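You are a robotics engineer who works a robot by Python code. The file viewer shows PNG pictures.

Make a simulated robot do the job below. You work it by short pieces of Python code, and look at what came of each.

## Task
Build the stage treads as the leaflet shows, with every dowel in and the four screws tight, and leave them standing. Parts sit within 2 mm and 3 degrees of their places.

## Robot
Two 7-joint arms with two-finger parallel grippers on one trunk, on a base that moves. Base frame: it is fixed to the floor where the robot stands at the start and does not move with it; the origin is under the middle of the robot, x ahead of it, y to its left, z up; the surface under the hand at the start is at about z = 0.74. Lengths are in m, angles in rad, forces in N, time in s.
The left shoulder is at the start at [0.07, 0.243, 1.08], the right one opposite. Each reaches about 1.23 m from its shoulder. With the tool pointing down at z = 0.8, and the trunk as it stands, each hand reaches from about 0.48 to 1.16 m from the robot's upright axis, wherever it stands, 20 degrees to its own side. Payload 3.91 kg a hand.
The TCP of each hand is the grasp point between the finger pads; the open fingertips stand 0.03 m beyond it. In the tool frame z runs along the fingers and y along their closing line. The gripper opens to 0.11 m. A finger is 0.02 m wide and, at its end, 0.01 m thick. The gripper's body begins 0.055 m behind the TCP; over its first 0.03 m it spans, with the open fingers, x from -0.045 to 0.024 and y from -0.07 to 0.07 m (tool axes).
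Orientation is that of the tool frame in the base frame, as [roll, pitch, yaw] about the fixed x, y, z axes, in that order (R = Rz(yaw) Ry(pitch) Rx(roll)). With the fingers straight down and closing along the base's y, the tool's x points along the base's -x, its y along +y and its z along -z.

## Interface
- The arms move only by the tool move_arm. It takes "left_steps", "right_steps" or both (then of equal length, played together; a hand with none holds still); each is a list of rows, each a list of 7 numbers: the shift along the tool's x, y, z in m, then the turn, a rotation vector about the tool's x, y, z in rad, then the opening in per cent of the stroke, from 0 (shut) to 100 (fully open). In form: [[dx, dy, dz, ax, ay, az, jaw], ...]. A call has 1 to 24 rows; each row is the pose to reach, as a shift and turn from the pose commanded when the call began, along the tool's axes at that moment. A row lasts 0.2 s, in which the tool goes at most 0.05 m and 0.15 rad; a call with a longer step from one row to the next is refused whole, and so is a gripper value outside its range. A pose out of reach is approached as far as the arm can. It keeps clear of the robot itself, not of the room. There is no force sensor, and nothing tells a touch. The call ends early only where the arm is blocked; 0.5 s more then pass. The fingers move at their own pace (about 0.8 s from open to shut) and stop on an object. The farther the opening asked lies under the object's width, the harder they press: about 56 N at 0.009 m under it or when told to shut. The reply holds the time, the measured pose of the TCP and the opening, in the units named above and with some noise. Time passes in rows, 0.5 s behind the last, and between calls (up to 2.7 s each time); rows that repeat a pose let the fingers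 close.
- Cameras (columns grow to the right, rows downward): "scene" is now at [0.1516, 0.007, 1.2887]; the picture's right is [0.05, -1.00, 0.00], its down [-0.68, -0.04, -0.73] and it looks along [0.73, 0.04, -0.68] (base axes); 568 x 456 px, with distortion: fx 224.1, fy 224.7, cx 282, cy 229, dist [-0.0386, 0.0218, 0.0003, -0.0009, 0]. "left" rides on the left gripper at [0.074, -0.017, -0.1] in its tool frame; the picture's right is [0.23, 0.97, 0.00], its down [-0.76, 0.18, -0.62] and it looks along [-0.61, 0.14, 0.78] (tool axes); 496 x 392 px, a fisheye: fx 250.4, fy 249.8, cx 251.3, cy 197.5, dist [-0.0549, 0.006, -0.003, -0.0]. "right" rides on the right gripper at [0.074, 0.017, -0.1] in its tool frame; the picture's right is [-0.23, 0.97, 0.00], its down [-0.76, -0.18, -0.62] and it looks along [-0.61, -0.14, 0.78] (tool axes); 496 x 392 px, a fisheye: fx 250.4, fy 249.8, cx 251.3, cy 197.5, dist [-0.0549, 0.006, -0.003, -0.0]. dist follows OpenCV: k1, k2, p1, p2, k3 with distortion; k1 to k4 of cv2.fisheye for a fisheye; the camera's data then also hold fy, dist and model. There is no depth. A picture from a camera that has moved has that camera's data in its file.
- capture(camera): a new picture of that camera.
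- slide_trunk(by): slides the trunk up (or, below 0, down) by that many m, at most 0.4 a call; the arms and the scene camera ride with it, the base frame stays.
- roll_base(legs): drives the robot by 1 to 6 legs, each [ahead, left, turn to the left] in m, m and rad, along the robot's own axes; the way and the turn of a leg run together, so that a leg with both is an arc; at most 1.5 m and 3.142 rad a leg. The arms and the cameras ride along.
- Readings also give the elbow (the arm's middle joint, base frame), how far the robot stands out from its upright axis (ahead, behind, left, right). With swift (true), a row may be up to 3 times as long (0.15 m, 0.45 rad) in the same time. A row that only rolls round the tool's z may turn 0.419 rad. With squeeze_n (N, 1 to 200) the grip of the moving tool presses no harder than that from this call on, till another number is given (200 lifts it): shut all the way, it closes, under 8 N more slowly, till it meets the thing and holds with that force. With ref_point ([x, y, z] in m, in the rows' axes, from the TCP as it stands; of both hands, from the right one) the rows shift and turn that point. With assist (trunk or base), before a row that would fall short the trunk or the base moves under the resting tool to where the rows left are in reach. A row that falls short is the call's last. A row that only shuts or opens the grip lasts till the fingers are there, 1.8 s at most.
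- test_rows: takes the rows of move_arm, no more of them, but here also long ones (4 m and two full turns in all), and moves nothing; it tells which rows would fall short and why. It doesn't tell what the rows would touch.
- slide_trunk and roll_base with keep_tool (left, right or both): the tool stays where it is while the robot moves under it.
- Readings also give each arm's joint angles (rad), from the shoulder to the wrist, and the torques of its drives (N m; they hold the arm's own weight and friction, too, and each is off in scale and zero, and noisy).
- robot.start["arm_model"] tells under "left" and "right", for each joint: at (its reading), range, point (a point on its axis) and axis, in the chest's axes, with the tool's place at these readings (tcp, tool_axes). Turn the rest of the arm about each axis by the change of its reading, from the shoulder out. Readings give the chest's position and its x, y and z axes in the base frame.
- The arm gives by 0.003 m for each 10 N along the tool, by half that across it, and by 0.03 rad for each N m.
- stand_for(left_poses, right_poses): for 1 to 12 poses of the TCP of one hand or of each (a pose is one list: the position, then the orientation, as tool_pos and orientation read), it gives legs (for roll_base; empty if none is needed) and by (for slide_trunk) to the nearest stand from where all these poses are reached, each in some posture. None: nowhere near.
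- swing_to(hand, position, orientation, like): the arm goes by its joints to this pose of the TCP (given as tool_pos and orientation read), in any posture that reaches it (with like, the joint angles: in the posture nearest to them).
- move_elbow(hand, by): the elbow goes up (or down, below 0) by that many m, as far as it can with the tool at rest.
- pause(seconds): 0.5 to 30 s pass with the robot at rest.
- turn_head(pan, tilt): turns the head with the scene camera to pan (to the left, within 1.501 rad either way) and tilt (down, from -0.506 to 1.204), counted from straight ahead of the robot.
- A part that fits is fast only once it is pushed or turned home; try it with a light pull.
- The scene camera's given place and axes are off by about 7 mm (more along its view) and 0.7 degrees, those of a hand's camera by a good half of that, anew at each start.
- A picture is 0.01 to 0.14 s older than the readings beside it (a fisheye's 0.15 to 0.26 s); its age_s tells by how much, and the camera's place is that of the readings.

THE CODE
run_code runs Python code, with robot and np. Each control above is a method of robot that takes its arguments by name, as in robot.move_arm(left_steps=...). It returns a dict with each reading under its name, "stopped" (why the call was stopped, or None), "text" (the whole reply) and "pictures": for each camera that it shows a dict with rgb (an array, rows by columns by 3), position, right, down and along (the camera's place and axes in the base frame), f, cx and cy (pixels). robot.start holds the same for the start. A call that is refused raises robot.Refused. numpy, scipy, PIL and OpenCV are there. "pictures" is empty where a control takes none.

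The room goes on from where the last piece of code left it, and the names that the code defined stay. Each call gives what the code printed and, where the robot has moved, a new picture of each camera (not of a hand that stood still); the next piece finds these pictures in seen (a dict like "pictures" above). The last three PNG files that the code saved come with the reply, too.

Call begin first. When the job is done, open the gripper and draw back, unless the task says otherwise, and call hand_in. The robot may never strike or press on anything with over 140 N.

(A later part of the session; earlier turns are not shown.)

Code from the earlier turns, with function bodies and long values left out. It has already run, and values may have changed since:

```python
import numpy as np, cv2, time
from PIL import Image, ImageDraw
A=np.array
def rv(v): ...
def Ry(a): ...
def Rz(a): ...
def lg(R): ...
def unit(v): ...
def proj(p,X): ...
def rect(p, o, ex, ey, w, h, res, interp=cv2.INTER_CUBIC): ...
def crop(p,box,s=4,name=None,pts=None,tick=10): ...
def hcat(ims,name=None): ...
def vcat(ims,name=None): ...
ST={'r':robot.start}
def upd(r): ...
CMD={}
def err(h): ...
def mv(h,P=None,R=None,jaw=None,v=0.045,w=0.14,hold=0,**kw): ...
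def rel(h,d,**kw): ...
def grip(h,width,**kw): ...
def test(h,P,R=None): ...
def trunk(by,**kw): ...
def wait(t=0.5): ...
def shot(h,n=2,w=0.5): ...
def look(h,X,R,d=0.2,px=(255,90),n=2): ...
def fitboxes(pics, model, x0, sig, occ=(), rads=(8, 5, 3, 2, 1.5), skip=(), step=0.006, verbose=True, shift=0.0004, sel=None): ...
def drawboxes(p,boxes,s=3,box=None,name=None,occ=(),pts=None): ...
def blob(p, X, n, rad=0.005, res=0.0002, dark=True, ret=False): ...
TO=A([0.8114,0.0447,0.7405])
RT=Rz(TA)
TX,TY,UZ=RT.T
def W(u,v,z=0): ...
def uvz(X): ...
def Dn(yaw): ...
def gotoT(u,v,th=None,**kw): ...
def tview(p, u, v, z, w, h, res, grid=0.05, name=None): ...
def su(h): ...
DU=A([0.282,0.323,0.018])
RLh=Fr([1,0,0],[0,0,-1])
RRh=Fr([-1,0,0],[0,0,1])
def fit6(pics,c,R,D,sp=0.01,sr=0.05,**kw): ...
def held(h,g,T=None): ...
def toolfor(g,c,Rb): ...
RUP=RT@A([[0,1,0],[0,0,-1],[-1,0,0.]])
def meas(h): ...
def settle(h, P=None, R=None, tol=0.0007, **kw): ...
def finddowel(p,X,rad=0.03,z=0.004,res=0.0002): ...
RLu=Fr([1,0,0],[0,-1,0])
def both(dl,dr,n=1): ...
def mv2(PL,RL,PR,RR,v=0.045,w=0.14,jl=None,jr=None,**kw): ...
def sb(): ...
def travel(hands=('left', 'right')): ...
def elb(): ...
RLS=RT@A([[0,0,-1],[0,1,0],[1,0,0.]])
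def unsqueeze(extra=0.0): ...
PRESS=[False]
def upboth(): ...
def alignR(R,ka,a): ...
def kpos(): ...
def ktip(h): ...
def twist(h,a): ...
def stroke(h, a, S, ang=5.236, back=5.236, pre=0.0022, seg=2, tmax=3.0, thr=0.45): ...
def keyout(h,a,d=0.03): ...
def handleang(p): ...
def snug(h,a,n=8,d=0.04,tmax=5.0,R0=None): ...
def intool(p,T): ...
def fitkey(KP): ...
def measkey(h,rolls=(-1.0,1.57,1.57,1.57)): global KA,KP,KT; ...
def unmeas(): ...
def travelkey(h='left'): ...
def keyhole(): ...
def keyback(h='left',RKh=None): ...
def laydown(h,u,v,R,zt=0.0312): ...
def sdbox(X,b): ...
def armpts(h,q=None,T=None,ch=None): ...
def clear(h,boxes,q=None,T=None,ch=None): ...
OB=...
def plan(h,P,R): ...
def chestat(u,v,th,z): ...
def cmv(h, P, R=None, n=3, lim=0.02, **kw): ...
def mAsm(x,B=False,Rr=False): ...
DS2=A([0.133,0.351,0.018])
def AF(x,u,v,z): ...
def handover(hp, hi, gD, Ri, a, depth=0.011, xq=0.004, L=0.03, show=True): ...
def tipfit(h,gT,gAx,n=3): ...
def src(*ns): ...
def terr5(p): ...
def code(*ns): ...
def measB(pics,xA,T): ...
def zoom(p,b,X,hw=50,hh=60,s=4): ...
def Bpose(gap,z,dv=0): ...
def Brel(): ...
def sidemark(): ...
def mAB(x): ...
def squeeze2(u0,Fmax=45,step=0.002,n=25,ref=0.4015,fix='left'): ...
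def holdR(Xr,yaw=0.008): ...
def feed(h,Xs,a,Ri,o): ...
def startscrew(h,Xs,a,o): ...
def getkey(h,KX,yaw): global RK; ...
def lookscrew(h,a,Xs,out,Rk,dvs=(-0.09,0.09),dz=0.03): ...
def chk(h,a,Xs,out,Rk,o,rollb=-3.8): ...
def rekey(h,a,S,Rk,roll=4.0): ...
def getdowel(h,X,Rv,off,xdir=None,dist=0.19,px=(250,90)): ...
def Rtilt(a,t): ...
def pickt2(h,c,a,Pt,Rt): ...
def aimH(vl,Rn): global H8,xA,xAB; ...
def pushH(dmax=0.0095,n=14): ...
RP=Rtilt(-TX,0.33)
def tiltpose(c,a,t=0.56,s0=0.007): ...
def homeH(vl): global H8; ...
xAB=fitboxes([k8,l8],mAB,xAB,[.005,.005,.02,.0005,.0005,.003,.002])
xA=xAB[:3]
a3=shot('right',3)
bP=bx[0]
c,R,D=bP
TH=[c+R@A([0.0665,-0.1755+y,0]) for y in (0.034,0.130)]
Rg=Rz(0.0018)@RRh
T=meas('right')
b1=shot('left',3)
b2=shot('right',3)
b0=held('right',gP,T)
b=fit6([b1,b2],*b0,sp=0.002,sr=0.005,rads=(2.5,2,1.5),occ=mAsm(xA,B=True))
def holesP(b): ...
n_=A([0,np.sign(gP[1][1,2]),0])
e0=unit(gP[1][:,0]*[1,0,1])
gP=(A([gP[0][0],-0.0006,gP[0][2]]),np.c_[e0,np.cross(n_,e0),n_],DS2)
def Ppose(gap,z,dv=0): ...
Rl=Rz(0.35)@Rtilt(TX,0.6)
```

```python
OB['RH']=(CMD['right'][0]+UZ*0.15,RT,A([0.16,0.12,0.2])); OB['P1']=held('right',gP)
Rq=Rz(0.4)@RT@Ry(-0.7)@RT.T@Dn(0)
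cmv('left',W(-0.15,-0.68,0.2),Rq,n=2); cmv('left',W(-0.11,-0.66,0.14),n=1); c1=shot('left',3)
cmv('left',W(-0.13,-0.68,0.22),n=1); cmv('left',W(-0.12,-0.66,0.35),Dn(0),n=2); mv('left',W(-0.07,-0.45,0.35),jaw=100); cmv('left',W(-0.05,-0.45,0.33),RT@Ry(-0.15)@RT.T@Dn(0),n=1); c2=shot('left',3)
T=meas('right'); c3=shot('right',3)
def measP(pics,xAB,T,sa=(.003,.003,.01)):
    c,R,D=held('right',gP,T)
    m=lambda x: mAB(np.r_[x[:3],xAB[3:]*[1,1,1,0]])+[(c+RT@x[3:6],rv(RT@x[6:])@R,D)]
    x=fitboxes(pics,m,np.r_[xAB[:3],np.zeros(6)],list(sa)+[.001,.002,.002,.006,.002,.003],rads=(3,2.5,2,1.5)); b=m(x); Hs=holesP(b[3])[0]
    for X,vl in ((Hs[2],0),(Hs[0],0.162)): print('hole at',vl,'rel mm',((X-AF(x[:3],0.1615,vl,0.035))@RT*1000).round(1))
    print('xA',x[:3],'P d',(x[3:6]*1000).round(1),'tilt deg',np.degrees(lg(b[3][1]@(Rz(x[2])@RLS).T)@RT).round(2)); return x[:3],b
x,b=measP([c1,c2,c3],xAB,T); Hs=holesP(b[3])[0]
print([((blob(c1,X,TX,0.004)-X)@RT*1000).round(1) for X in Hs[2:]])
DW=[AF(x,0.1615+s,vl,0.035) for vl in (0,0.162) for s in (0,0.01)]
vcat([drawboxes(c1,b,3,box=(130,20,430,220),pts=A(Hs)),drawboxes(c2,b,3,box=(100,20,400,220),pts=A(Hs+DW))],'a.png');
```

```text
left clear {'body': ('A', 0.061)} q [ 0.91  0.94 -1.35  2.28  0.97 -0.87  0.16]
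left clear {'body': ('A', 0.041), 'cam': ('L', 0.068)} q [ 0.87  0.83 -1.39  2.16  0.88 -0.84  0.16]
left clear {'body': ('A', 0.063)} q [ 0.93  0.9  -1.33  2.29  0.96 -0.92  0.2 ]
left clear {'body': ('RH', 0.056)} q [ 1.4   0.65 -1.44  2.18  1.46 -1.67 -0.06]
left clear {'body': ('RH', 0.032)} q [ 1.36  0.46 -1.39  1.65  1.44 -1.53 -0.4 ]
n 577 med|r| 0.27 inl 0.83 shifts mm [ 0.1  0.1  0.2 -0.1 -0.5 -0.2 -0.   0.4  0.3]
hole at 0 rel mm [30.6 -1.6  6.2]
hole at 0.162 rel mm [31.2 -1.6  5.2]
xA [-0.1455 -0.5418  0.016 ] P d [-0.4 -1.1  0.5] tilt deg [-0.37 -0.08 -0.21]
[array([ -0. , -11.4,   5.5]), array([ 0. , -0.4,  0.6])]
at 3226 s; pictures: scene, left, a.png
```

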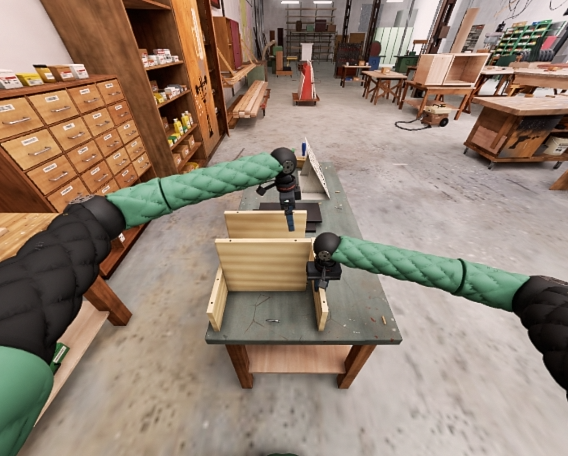

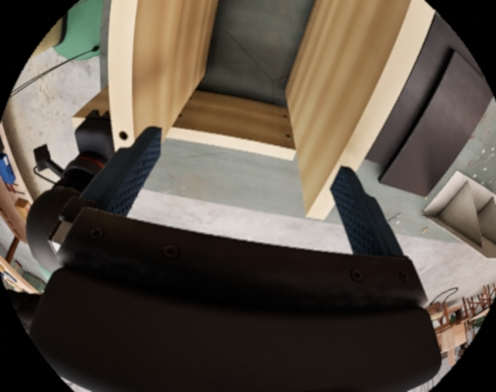

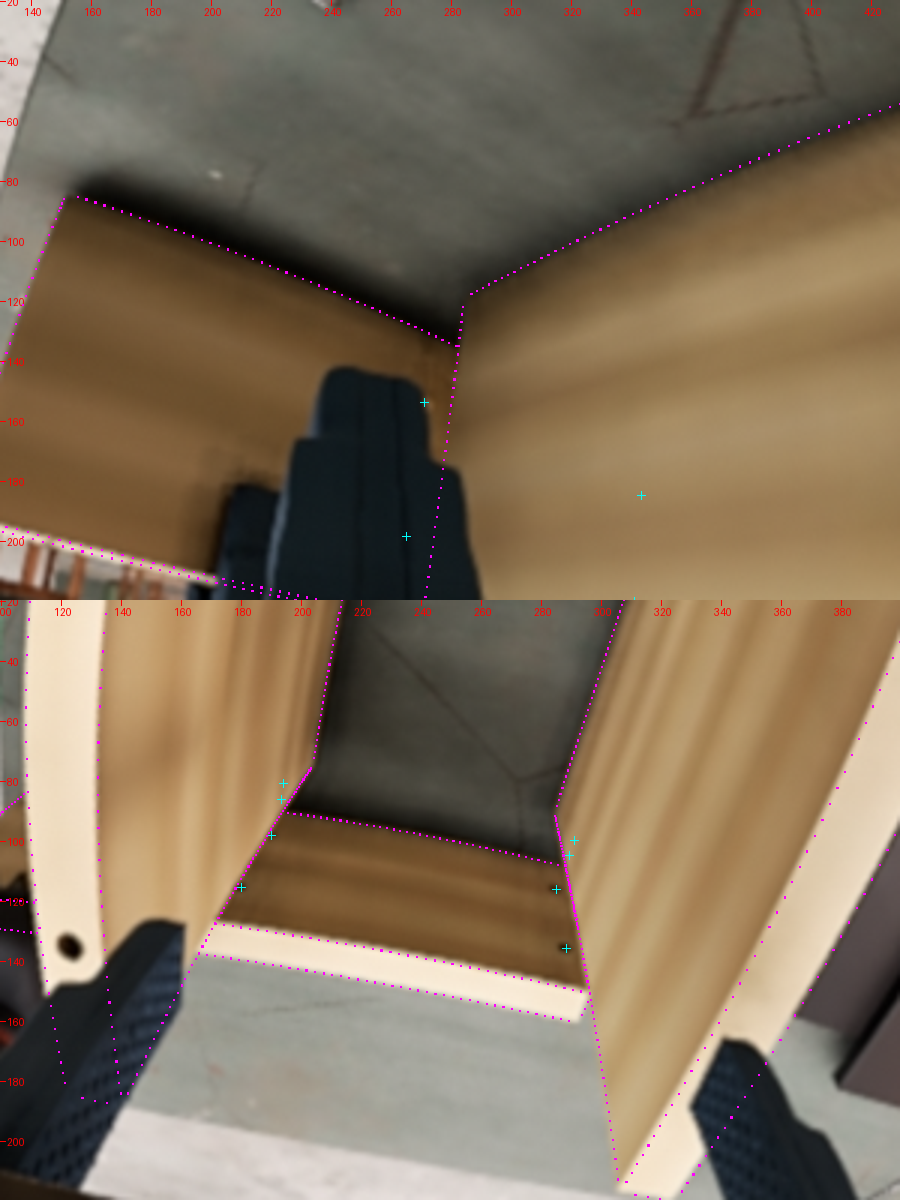

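```python
print([((blob(c2,X,TX,0.004)-X)@RT*1000).round(1) for X in Hs])
cmv('left',W(0.045,-0.445,0.33),Dn(0),n=2,lim=0.015); c4=shot('left',4)
x,b=measP([c1,c2,c3,c4],xAB,T); Hs=holesP(b[3])[0]; DW=[AF(x,0.1615+s,vl,0.035) for vl in (0,0.162) for s in (0,0.01)]
print([((blob(c4,X,TX,0.004)-X)@RT*1000).round(1) for X in Hs])
hcat([crop(c4,np.r_[proj(c4,X)[0]-[22,15],proj(c4,X)[0]+[22,29]],12,pts=proj(c4,Hs+DW)) for X in (DW[1],DW[3])],'a.png');
```

```text
[array([ 0. , -0.8, -0.8]), array([ 0. , -0.9, -0.6]), array([-0. ,  0.9, -1.5]), array([-0. , -0.2, -0.2])]
left clear {'body': ('RH', 0.036)} q [ 1.43  0.25 -1.46  1.51  1.42 -1.63 -0.33]
n 889 med|r| 0.26 inl 0.84 shifts mm [ 0.1  0.2  0.2 -0.2  0.1 -0.2  0.   0.3  0.3  0.1 -0.6 -0. ]
hole at 0 rel mm [30.6 -0.9  6.3]
hole at 0.162 rel mm [31.1 -0.9  5.3]
xA [-0.1454 -0.5425  0.0155] P d [-0.3 -1.3  0.6] tilt deg [-0.34 -0.08 -0.2 ]
[array([-0. , -0.5, -1.1]), array([ 0. , -0.9, -0.3]), array([ 0. , -2.1, -1.5]), array([-0. , -1. ,  1.2])]
at 3228 s; pictures: scene, left, a.png
```

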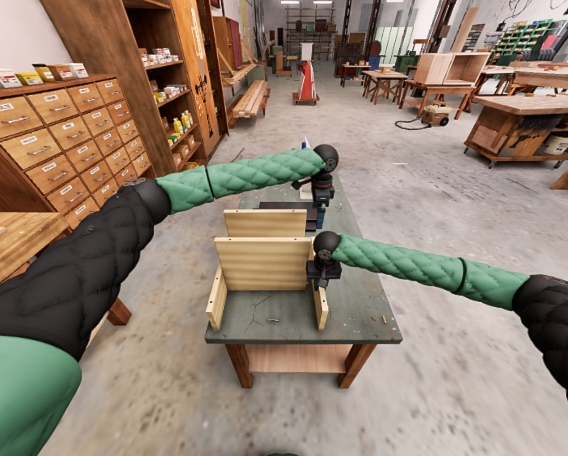

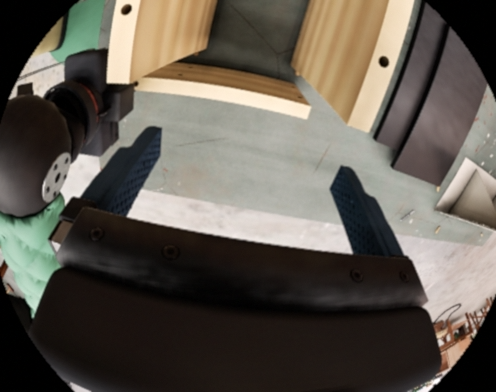

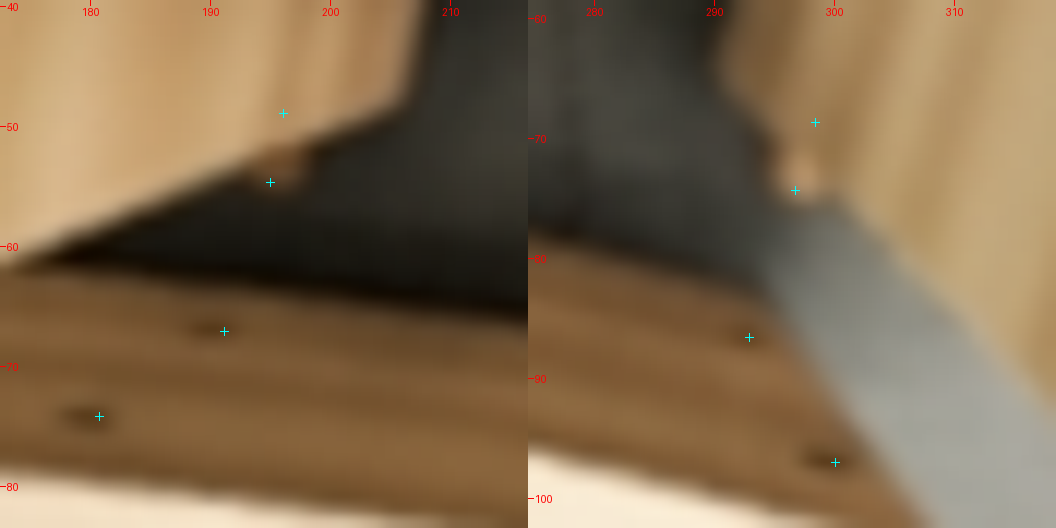

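```python
xAB=np.r_[x,xAB[3:6],0]; xA=x
gP=(T[1].T@(b[3][0]-TY*0.0007-T[0]),T[1].T@b[3][1],DS2)
def Prel():
    Hs=holesP(held('right',gP,meas('right')))[0]; return [((X-AF(xA,0.1615,vl,0.035))@RT*1000).round(1) for X,vl in ((Hs[2],0),(Hs[0],0.162))]
mv('left',W(0.075,-0.445,0.33),v=0.02)
settle('right',*Ppose(0.016,0.002),v=0.004); print(Prel(),clear('right',{k:OB[k] for k in 'AB'}))
T=meas('right'); c5=shot('left',5); x,b=measP([c5,shot('right',2,0)],xAB,T,sa=(.0005,.0005,.002)); Hs=holesP(held('right',gP,T))[0]; DW=[AF(xA,0.1615+s,vl,0.035) for vl in (0,0.162) for s in (0,0.01)]
print([((blob(c5,X,TX,0.004)-X)@RT*1000).round(1) for X in Hs])
hcat([crop(c5,np.r_[proj(c5,X)[0]-[20,15],proj(c5,X)[0]+[20,22]],14,pts=proj(c5,Hs+DW)) for X in (DW[1],DW[3])],'a.png');
```

```text
[array([17.1,  1. ,  3.1]), array([17.9,  1. ,  4. ])] {'upper': ('A', 0.481), 'fore': ('A', 0.039), 'wrist': ('A', 0.021), 'body': ('A', 0.018), 'cam': ('A', 0.117)}
n 399 med|r| 0.17 inl 0.82 shifts mm [ 0.  -0.1  0.1 -0.   0.2  0.2]
hole at 0 rel mm [16.8  0.5  4.6]
hole at 0.162 rel mm [17.3  0.5  5.4]
xA [-0.1454 -0.5423  0.0143] P d [-0.2 -0.5  1.5] tilt deg [ 0.27  0.04 -0.16]
[array([-0. ,  4.8, -4.6]), array([0. , 1.9, 0.1]), array([-0. , -0.8, -6.1]), array([0. , 0.1, 5. ])]
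at 3233 s; pictures: scene, right, left, a.png
```

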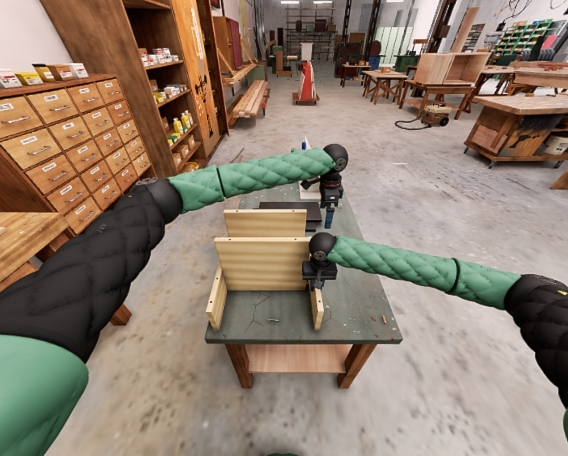

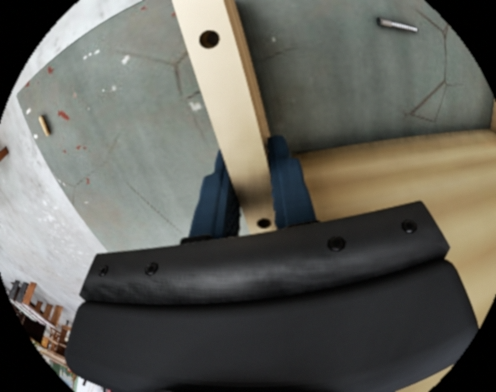

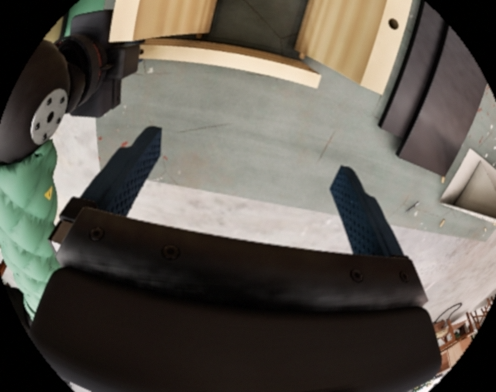

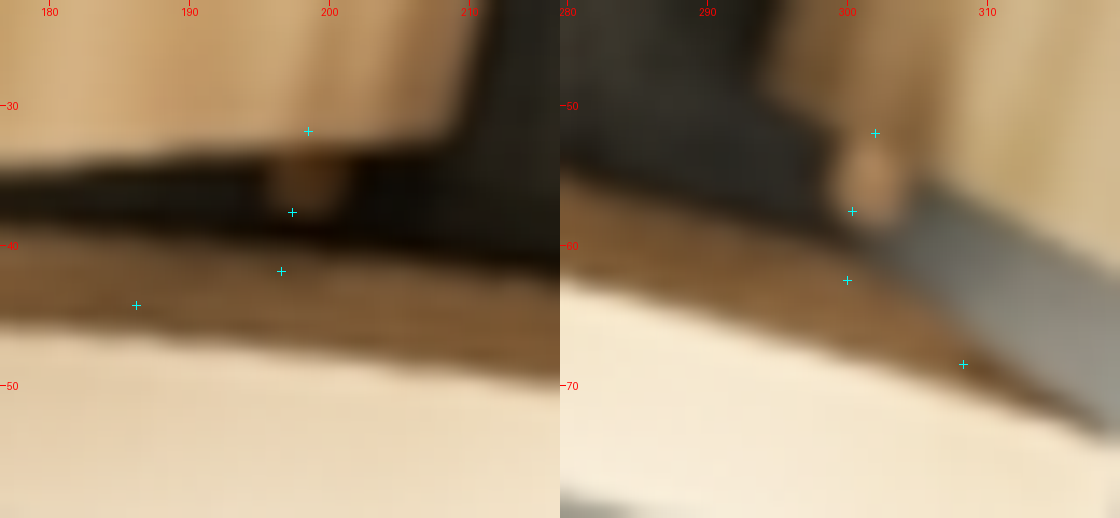

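```python
def servoP(gap,z,dv,n=4):
    for i in range(n):
        wait(); T=meas('right'); P,R=Ppose(gap,z,dv); r=Prel(); e=[x-A([gap,dv,z])*1000 for x in r]
        if max(np.abs(x[1:]).max() for x in e)<0.5 and max(abs(x[0]) for x in e)<1.0: break
        Pc,Rc=CMD['right']; mv('right',Pc+0.8*(P-T[0]),rv(0.8*lg(R@T[1].T))@Rc,v=0.003,hold=1)
    wait(); print(Prel(),(err('right')[0]@RT).round(1))
servoP(0.0135,0.0005,0.0008)
for i in range(5):
    rel('right',-TX*0.002,v=0.002,hold=1); wait(); print(Prel(),(err('right')[0]@RT).round(1),(err('right')[1]@RT).round(2))
c6=shot('left',4); T=meas('right'); Hs=holesP(held('right',gP,T))[0]
hcat([crop(c6,np.r_[proj(c6,X)[0]-[20,15],proj(c6,X)[0]+[20,22]],14,pts=proj(c6,Hs+DW)) for X in (DW[1],DW[3])],'a.png');
```

```text
[array([13.4,  0.4,  0.8]), array([14.6,  0.4,  1.8])] [ 1.6 -0.3  0.6]
[array([11.6,  0.2,  1. ]), array([12.8,  0.3,  1.5])] [1.7 0.1 1.2] [ 0.31  0.32 -0.38]
[array([9.9, 1.3, 0.6]), array([11.2,  1.3,  1.3])] [1.  0.9 0.4] [ 0.31  0.32 -0.38]
[array([7. , 1.5, 0.4]), array([8. , 1.5, 1.1])] [0.5 0.6 0.8] [ 0.31  0.32 -0.27]
[array([6. , 0.9, 0.6]), array([7.3, 0.9, 1.2])] [ 0.7  0.3 -0.2] [ 0.2   0.27 -0.27]
[array([4.9, 1.2, 0.4]), array([7.2, 1.2, 1.3])] [ 0.9 -0.   0.3] [ 0.43 -0.2  -0.73]
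at 3244 s; pictures: scene, right, a.png
```

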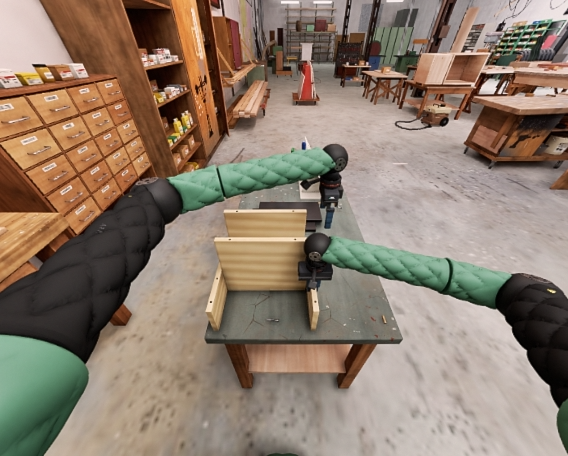

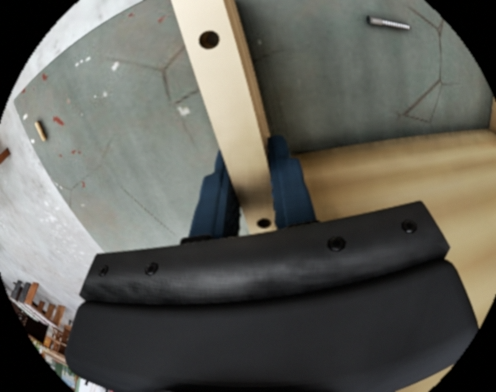

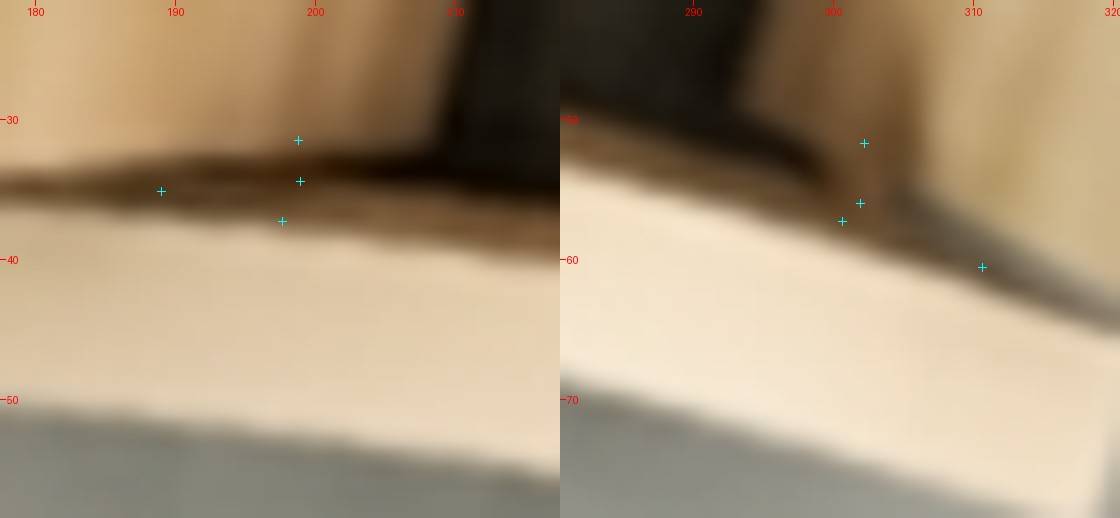

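```python
rel('right',-UZ*0.001,v=0.002,hold=1); print(Prel()); grip('right',0.023); grip('right',0.04); rel('right',UZ*0.07,v=0.015); mv('right',W(0.18,-0.6,0.2))
mv('left',W(-0.2,-0.48,0.38),jaw=0); mv('left',W(-0.44,-0.5,0.36),Dn(np.pi/2)); mv('left',W(-0.46,-0.48,0.2),RLh); mv('left',W(-0.43,-0.46,0.1),RLu)
mv('right',W(0.2,-0.5,0.14),RRh,jaw=0); mv('right',W(0.14,-0.46,0.09),RP); su('right')
gotoT(-0.1,-1.17,np.pi/2,keep_tool='both')
OB.pop('RH'); OB.pop('P1')
def mABR(x): return mAB(np.r_[x[:3],0,0,0,0])+[(AF(x,0.1705+x[3],-0.0045+x[4],0.0665),Rz(x[2]+x[5])@RLS@Ry(x[6]),DS2)]
l1=shot('left',2); r1=shot('right',2); xR=fitboxes([l1,r1],mABR,np.r_[xA,0.005,0,-0.01,0],[.002,.002,.005,.003,.001,.01,.01]); print(xR); xA=xR[:3]
drawboxes(r1,mABR(xR),2,name='a.png')
def pressR(vl,gap,z=0.04,Fmax=40,n=20):
    XL=AF(xA,-0.1795,vl,z); XR=AF(xA,0.1795+gap,vl,z); Pt=XR-RP@A([0.009,0,0.03])
    mv2(XL-TX*0.045,RLu,Pt+TX*0.015,RP); settle('left',XL-TX*0.036); settle('right',Pt+TX*0.006); mv2(XL-TX*0.0305,RLu,Pt+TX*0.001,RP,v=0.003)
    ul=uvz(meas('left')[0])[0]; squeeze2(ul,Fmax=Fmax,step=0.0025,n=n,ref=0.03+0.359+0.03*np.cos(0.33)+0.009*np.sin(0.33))
    unsqueeze(); PRESS[0]=False; both(-TX*0.015,TX*0.015,2)
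pressR(0.09,0.007,Fmax=44)
```

```text
[array([4.7, 1.2, 0.4]), array([6.8, 1.2, 1.4])]
right uvz [ 0.1405 -0.4597  0.0914] err mm [0.5 0.3 1.4] deg [ 0.29  0.36 -0.38] w 0.0001 q [ 0.78  0.83 -1.16  1.41  2.45 -0.97  1.45]
n 625 med|r| 0.29 inl 0.87 shifts mm [-0.1 -0.2 -0.7  0.   0.2 -0.3]
[-0.147  -0.5418  0.0089  0.0077  0.0005 -0.0073  0.011 ]
gap 8.7 F 0 u 0.1 | gap 8.5 F 3 u 0.0 | gap 8.4 F 1 u -0.2 | gap 5.0 F 2 u -0.0 | gap 4.7 F 0 u -0.4 | gap 5.3 F 2 u -2.0 | gap 4.3 F 6 u -1.7 | gap 2.7 F 11 u -1.7 | gap 1.6 F 14 u -2.0 | gap 0.6 F 17 u -2.2 | gap 0.6 F 20 u -2.7 | gap 1.4 F 25 u -3.2 | gap 1.2 F 31 u -3.3 | gap 1.1 F 34 u -3.4 | gap 1.2 F 40 u -3.4 | gap 0.1 F 45 u -3.4 | 
left uvz [-0.3628 -0.4518  0.0404] err mm [-24.7   1.6   0.4] deg [-0.1   0.32  0.51] w 0.0000 q [ 0.39  0.73 -0.7   1.35  2.49 -1.23  1.29]
right uvz [ 0.0591 -0.4479  0.0428] err mm [28.2  2.2  1.6] deg [ 0.07 -0.56 -0.25] w 0.0001 q [ 0.7   0.82 -1.19  1.53  2.39 -0.83  1.45]
at 3300 s; pictures: scene, right, left, a.png
```

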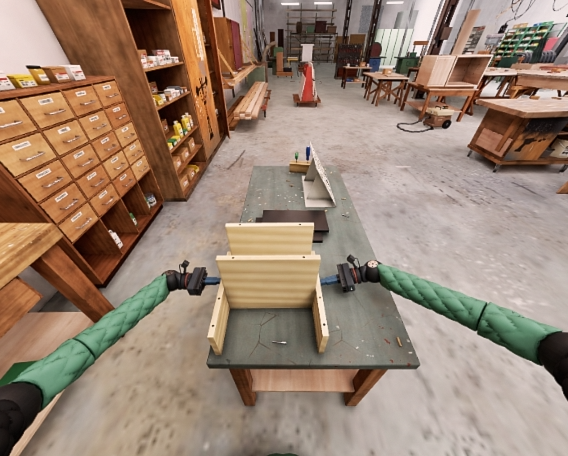

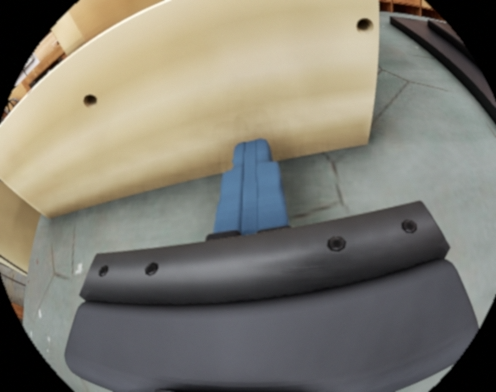

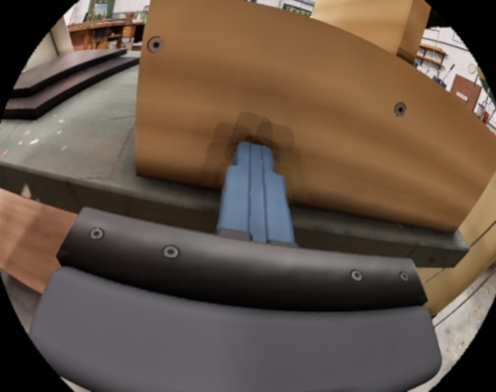

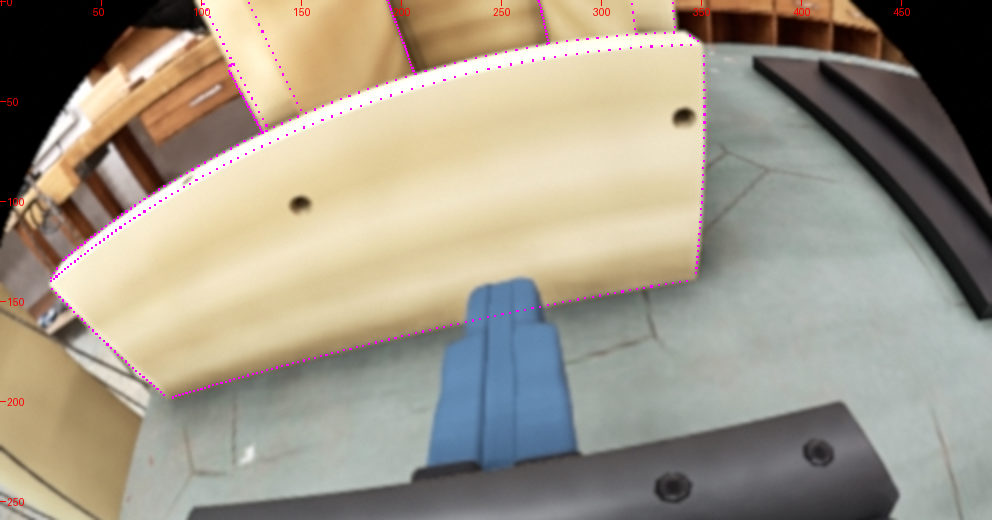

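```python
mv('left',W(-0.44,-0.47,0.1)); l1=shot('left',3); mv('right',W(0.16,-0.47,0.11),RP); r1=shot('right',3)
mv('left',W(-0.46,-0.48,0.22),RLh); mv('left',W(-0.42,-0.5,0.38),Dn(np.pi/2),jaw=100); mv('left',W(-0.22,-0.47,0.36),Dn(0)); l2=shot('left',3)
mv('left',W(0.075,-0.46,0.33)); l3=shot('left',4); mv('left',W(-0.15,-0.62,0.36),Dn(np.pi/2)); l4=shot('left',3)
def mFull(x):
    # 0-2 pose; A lean; B dv,yaw,lean; L yaw,lean; R du,dv,yaw,lean
    Ra=Rz(x[2]); f=lambda *a: AF(x,*a)
    return [(f(0,0,0.141),Ra@RUP@Ry(x[3]),DU),(f(-0.1705,-0.0045,0.0665),Rz(x[2]+x[7])@RLS@Ry(x[8]),DS2),(f(0,0.162+x[4],0.141),Rz(x[2]+x[5])@RUP@Ry(x[6]),DU),(f(0.1705+x[9],-0.0045+x[10],0.0665),Rz(x[2]+x[11])@RLS@Ry(x[12]),DS2)]
xF=fitboxes([l1,r1,l2,l3,l4],mFull,np.r_[xA+[-0.003,0,0],np.zeros(10)],[.004,.004,.01,.005,.001,.005,.005,.005,.01,.002,.001,.005,.01],rads=(5,3,2,1.5)); print(xF); xA=xF[:3]
hcat([crop(l3,np.r_[proj(l3,X)[0]-[25,18],proj(l3,X)[0]+[25,18]],12) for X in (AF(xA,0.1615,0,0.133),AF(xA,0.1615,0.162,0.133))],'a.png');
```

```text
n 1868 med|r| 0.21 inl 0.89 shifts mm [-0.2  0.  -0.8  0.1  0.1 -0.5 -0.5 -0.1  0.2  1.  -0.3  0.1 -0.4  0.2 -0.2]
[-0.1509 -0.5409  0.017   0.0071  0.0002 -0.0007  0.0062  0.0031 -0.0006  0.0003  0.0016  0.0019 -0.0013]
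at 3320 s; pictures: scene, right, left, a.png
```

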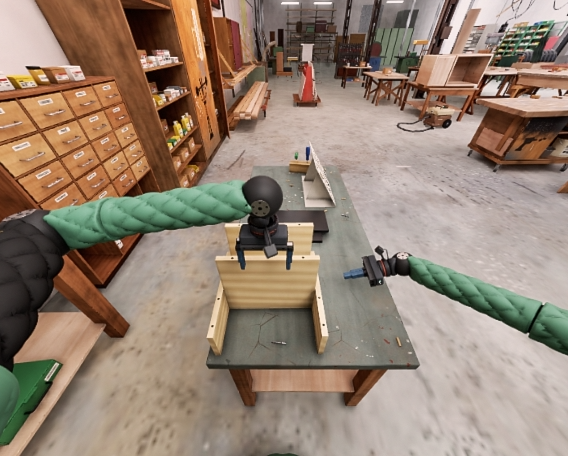

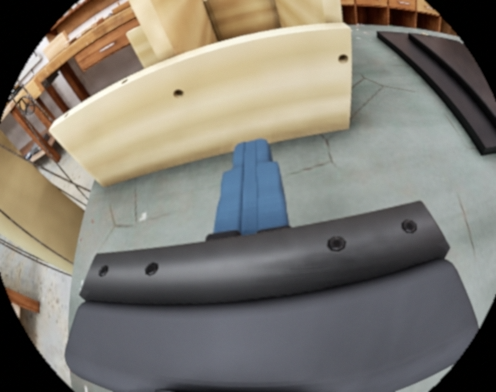

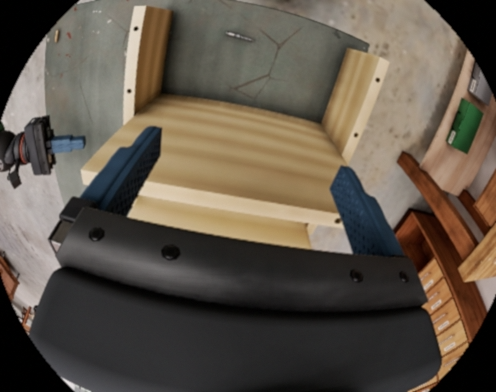

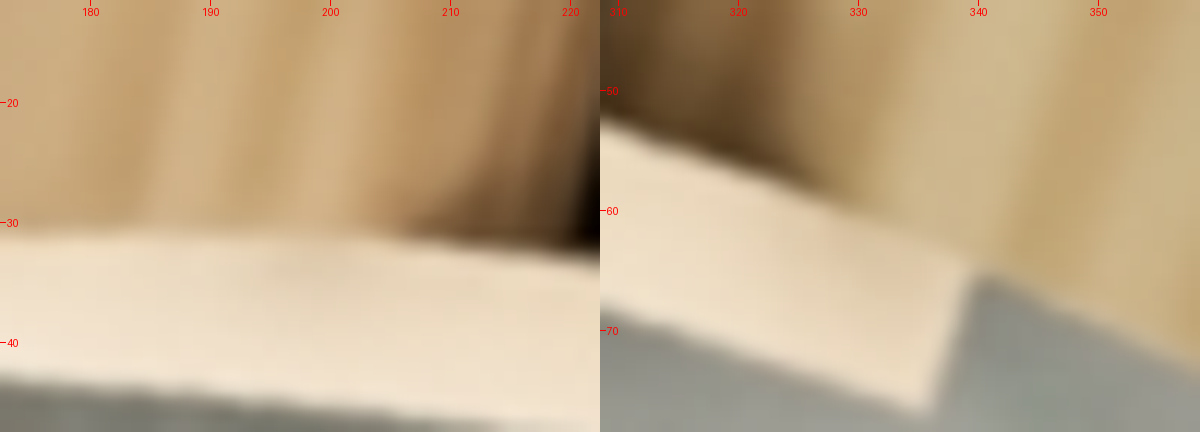

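```python
OB['A'],OB['L'],OB['B'],OB['R']=mFull(xF)
mv('right',W(0.25,-0.52,0.22),RRh,jaw=100); mv('right',W(0.22,-0.58,0.38),Dn(np.pi/2)); travel()
gotoT(-0.1,-1.28,np.pi/2); gotoT(0.45,-1.28,np.pi/2); print(robot.start.get('head'),[k for k in ST['r'].keys() if 'head' in k])
hd_=[k for k in ST['r'].keys() if 'head' in k]; print([ST['r'][k] for k in hd_])
```

```text
None ['robot x, y, heading', 'head pan, tilt']
[[1.3146, -1.2152, 1.618], [0.002, 0.698]]
at 3337 s; pictures: scene, right, left
```

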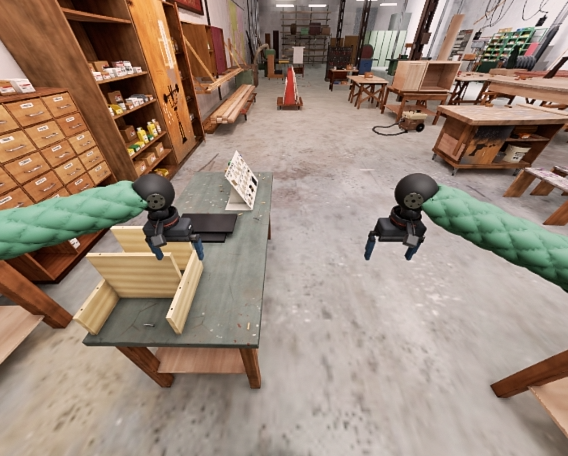

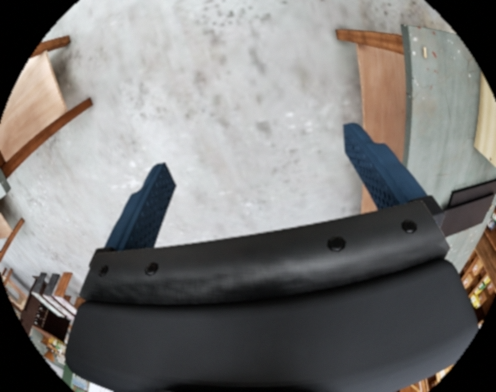

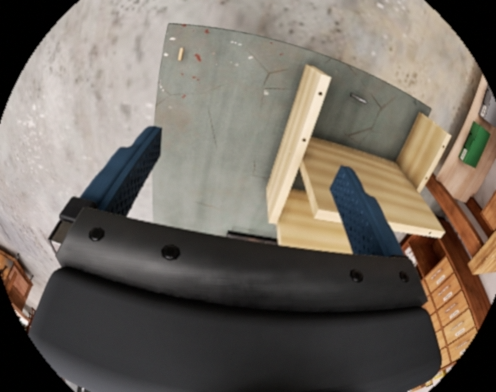

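```python
upd(robot.turn_head(pan=-1.0,tilt=0.7)); p=shot('scene',1)
im=Image.fromarray(rect(p,W(1.5,-1.0,-0.74),TX,-TY,2.6,2.6,0.005)); 
hcat([crop(p,(0,0,568,456),1,tick=50),tview(p,1.5,-1.0,0.0,2.0,2.0,0.004,0.25),tview(p,1.5,-1.0,-0.74,2.0,2.0,0.004,0.25)],'a.png')
upd(robot.turn_head(pan=0.0,tilt=0.7)); elb()
```

```text
elbows [-0.28 -0.97  0.61] [ 1.15 -0.97  0.53] [0.66, 0.27, 0.806, 0.797]
at 3341 s; pictures: scene, a.png
```

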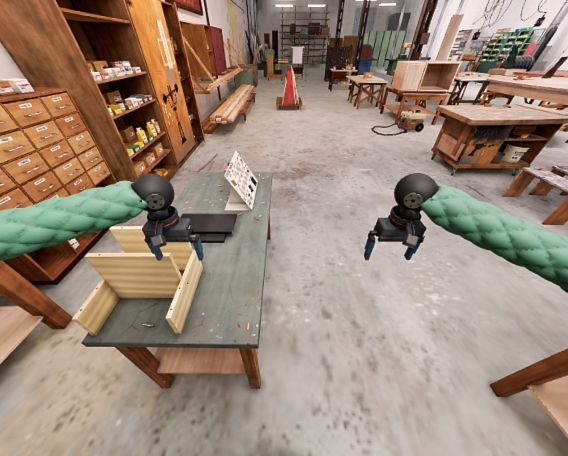

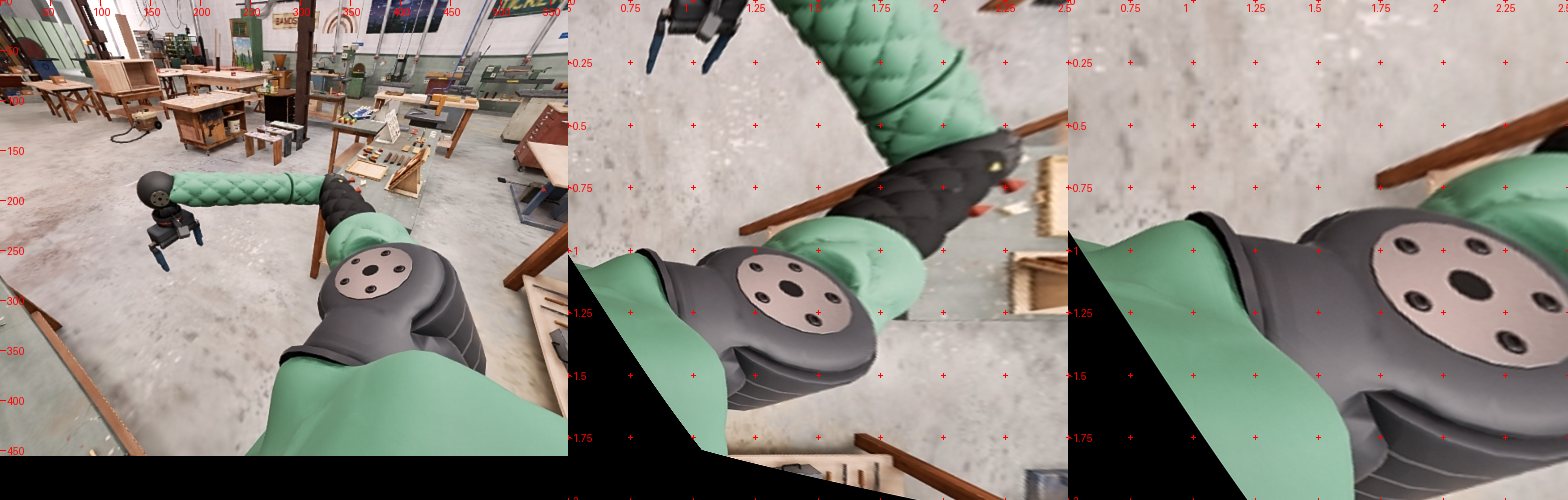

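```python
gotoT(0.87,-1.2,np.pi/2); gotoT(0.87,-0.3,np.pi/2); gotoT(0.87,-0.3,np.pi); sb(); elb(); trunk(-0.1)
mv('right',W(0.27,0.02,0.3),Dn(np.pi)); f1=shot('right',3)
mv('left',W(0.3,-0.62,0.25),Dn(np.pi)); 
tview(f1,0.17,0.1,0.004,0.4,0.5,0.0006,0.05,'a.png');
```

```text
base uv [ 0.874 -0.3  ] th -3.138 shz 1.421
elbows [ 0.55 -1.02  0.61] [0.56 0.4  0.53] [0.661, 0.27, 0.807, 0.796]
at 3361 s; pictures: scene, right, left, a.png
```

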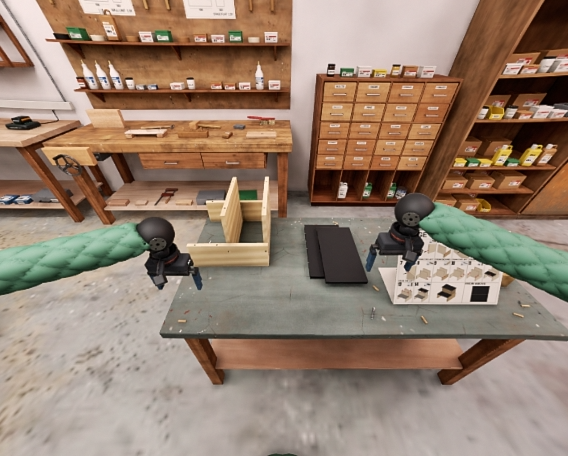

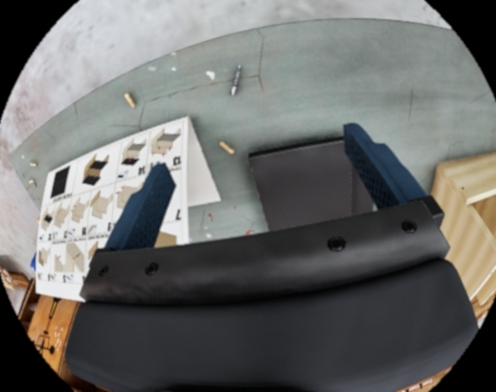

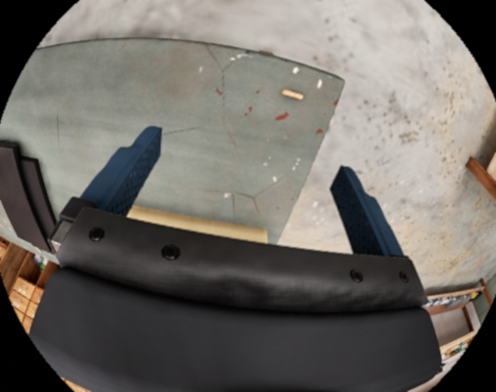

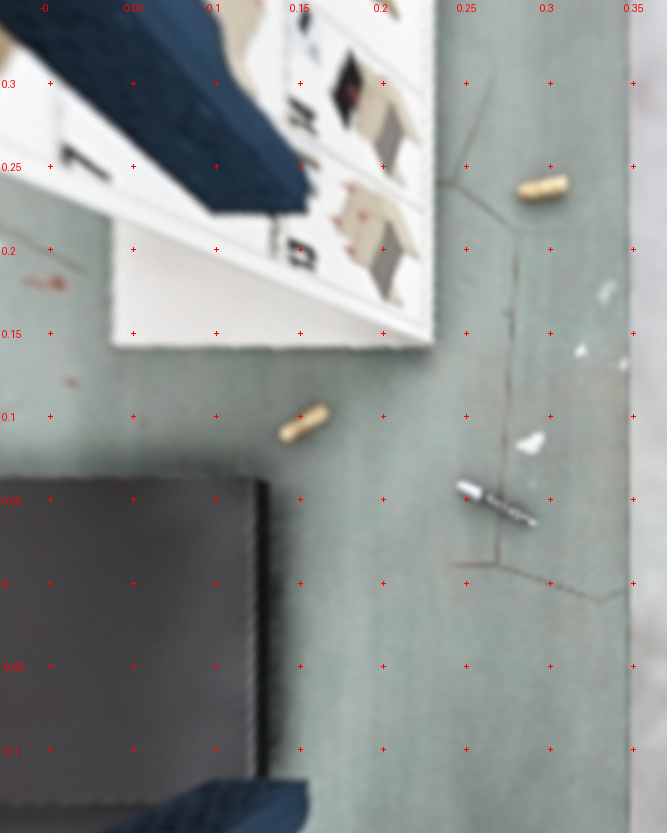

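```python
mv('left',W(0.3,-0.55,0.36)); mv('right',W(0.3,-0.02,0.34)); gotoT(0.87,-0.15,np.pi,keep_tool='both'); sb()
OB['leaf']=(W(0.135,0.354,0.13),RT,A([0.195,0.424,0.26])); OB['T']=(W(-0.06,-0.06,0.018),RT,A([0.40,0.245,0.036]))
p=look('right',W(0.2,0.04,0.004),Dn(np.pi),0.27,(250,110),3); print(clear('right',OB))
c,a,d=finddowel(p,W(0.153,0.096)); a=a*np.sign(a@TX); print(uvz(c),a@RT,d)
n=np.cross(UZ,a); th=0.62; z_=n*np.sin(th)-UZ*np.cos(th); x_=-n*np.cos(th)-UZ*np.sin(th); Rt=np.c_[x_,np.cross(z_,x_),z_]
Gp=c.copy(); Gp[2]=TO[2]+0.0003; Pt=Gp-Rt@A([0.01,0,0.03]); print(uvz(Pt),clear('right',OB,T=(Pt,Rt))); plan('right',Pt,Rt)
tview(p,0.268,0.048,0.004,0.08,0.05,0.00012,0.01,'a.png'); pS=p
```

```text
base uv [ 0.867 -0.147] th -3.141 shz 1.325
{'upper': ('leaf', 0.19), 'fore': ('leaf', 0.053), 'wrist': ('leaf', 0.06), 'body': ('leaf', 0.032), 'cam': ('leaf', 0.107)}
[0.1513 0.0966 0.004 ] [0.8327 0.5538 0.    ] [0.0303 0.0102]
[0.1565 0.0889 0.0305] {'upper': ('leaf', 0.147), 'fore': ('leaf', -0.054), 'wrist': ('leaf', 0.068), 'body': ('leaf', 0.009), 'cam': ('table', 0.05)}
q [ 0.77  0.69 -1.31  1.79  0.37 -1.72  2.04] e 0.0000 {'upper': ('leaf', 0.183), 'fore': ('leaf', 0.022), 'wrist': ('leaf', 0.068), 'body': ('leaf', 0.009), 'cam': ('table', 0.05)}
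at 3370 s; pictures: scene, right, left, a.png
```

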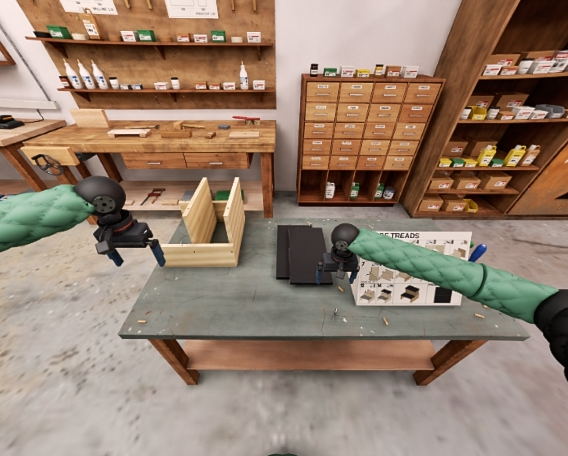

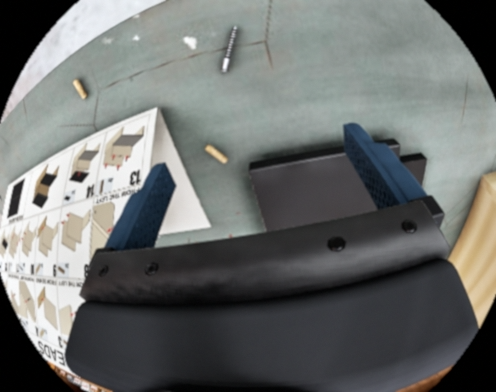

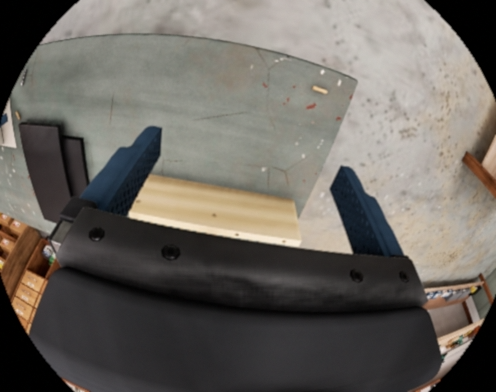

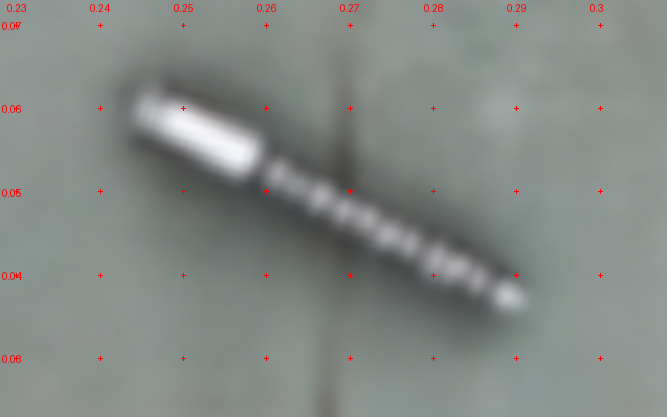

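```python
mv('right',Pt-n*0.09+UZ*0.1,Rt,jaw=42); print(clear('right',OB)); mv('right',Pt-n*0.01+UZ*0.03,v=0.025); settle('right',Pt+UZ*0.012); print(clear('right',OB))
p=shot('right',2); mv('right',Pt,v=0.004,hold=1); grip('right',0); su('right'); assert ST['r']['right_gripper_width']>0.025
rel('right',UZ*0.015,v=0.005); rel('right',UZ*0.05-n*0.06,v=0.02)
yw=np.pi/2-np.arctan2(a@TY,a@TX); R2=Rz(yw-np.pi)@Rt; print((R2@np.eye(3)).T@RT)
G2=W(0.2,-0.2,0.0012); print(test('right',G2-R2@A([0.01,0,0.03])+UZ*0.06,R2)); crop(p,(200,90,310,200),4,'a.png',pts=proj(p,[c-a*0.015,c+a*0.015]));
```

```text
{'upper': ('leaf', 0.149), 'fore': ('leaf', 0.067), 'wrist': ('leaf', 0.144), 'body': ('leaf', 0.089), 'cam': ('table', 0.15)}
{'upper': ('leaf', 0.176), 'fore': ('leaf', 0.02), 'wrist': ('leaf', 0.067), 'body': ('leaf', 0.008), 'cam': ('table', 0.062)}
right uvz [0.1581 0.0898 0.0308] err mm [1.7 0.9 0.3] deg [-0.14  0.11  0.14] w 0.0288 q [ 0.79  0.71 -1.34  1.81  0.39 -1.71  2.07]
[[-0.8139  0.     -0.581 ]
 [ 0.      1.      0.    ]
 [ 0.581  -0.     -0.8139]]
right hand would fall short: row 1 (row 1: joint 6, 7 at its end (1 is at the shoulder); short by 0.152 m and 1.361 rad; another posture of the arm reaches the last pose; with assist the robot looks for a place from which the rows are in reach)
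at 3382 s; pictures: scene, right, a.png
```

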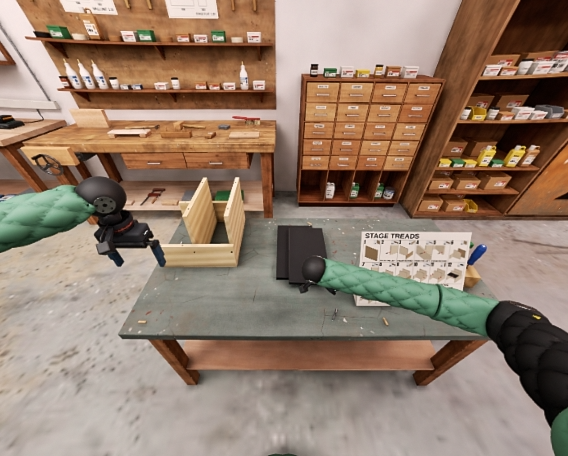

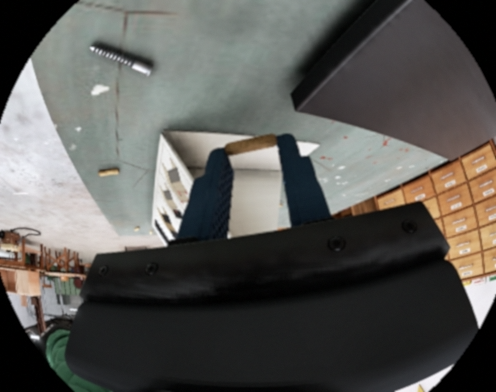

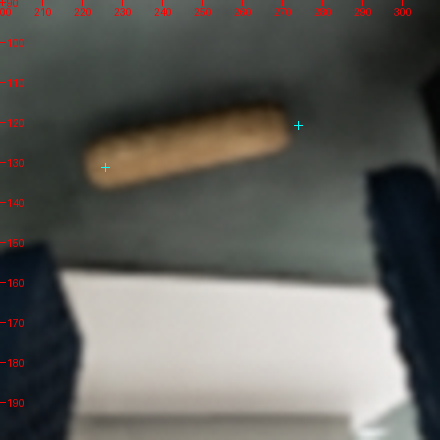

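```python
R2=Rz(yw)@Rt; P2=W(0.2,-0.2,0.0013)-R2@A([0.01,0,0.03])
mv('right',P2+UZ*0.06,R2,v=0.03); settle('right',P2+UZ*0.01); mv('right',P2,v=0.003,hold=1); grip('right',0.044); rel('right',UZ*0.02,v=0.008); rel('right',UZ*0.1)
mv('right',W(0.33,0.05,0.2),Dn(np.pi),jaw=100)
gotoT(0.87,0.0,np.pi,keep_tool='both')
gD=getdowel('right',W(0.296,0.237),Dn(np.pi),0.0,px=(250,150)); su('right')
mv('right',W(0.31,0.0,0.12),Dn(np.pi-0.8)); print(test('right',W(0.25,-0.2,0.1),Dn(np.pi/2)),test('right',W(0.25,-0.2,0.1),Dn(1.5*np.pi)))
```

```text
dowel [0.2956 0.2374 0.004 ] [-0.98 -0.2   0.  ] [0.0305 0.0087]
right uvz [0.2939 0.2382 0.03  ] err mm [-1.8  0.7  0.2] deg [-0.06  0.11 -0.27] w 0.0059 q [ 0.89  0.95 -1.51  2.02  0.98 -1.3   0.94]
held [ 0.0015 -0.0003  0.026 ] w 0.0059
right uvz [0.2945 0.2378 0.1   ] err mm [-1.2  0.4  0.2] deg [ 0.05  0.19 -0.39] w 0.0059 q [ 0.94  0.99 -1.46  2.11  1.05 -1.39  0.95]
every row is in reach every row is in reach
at 3407 s; pictures: scene, right
```

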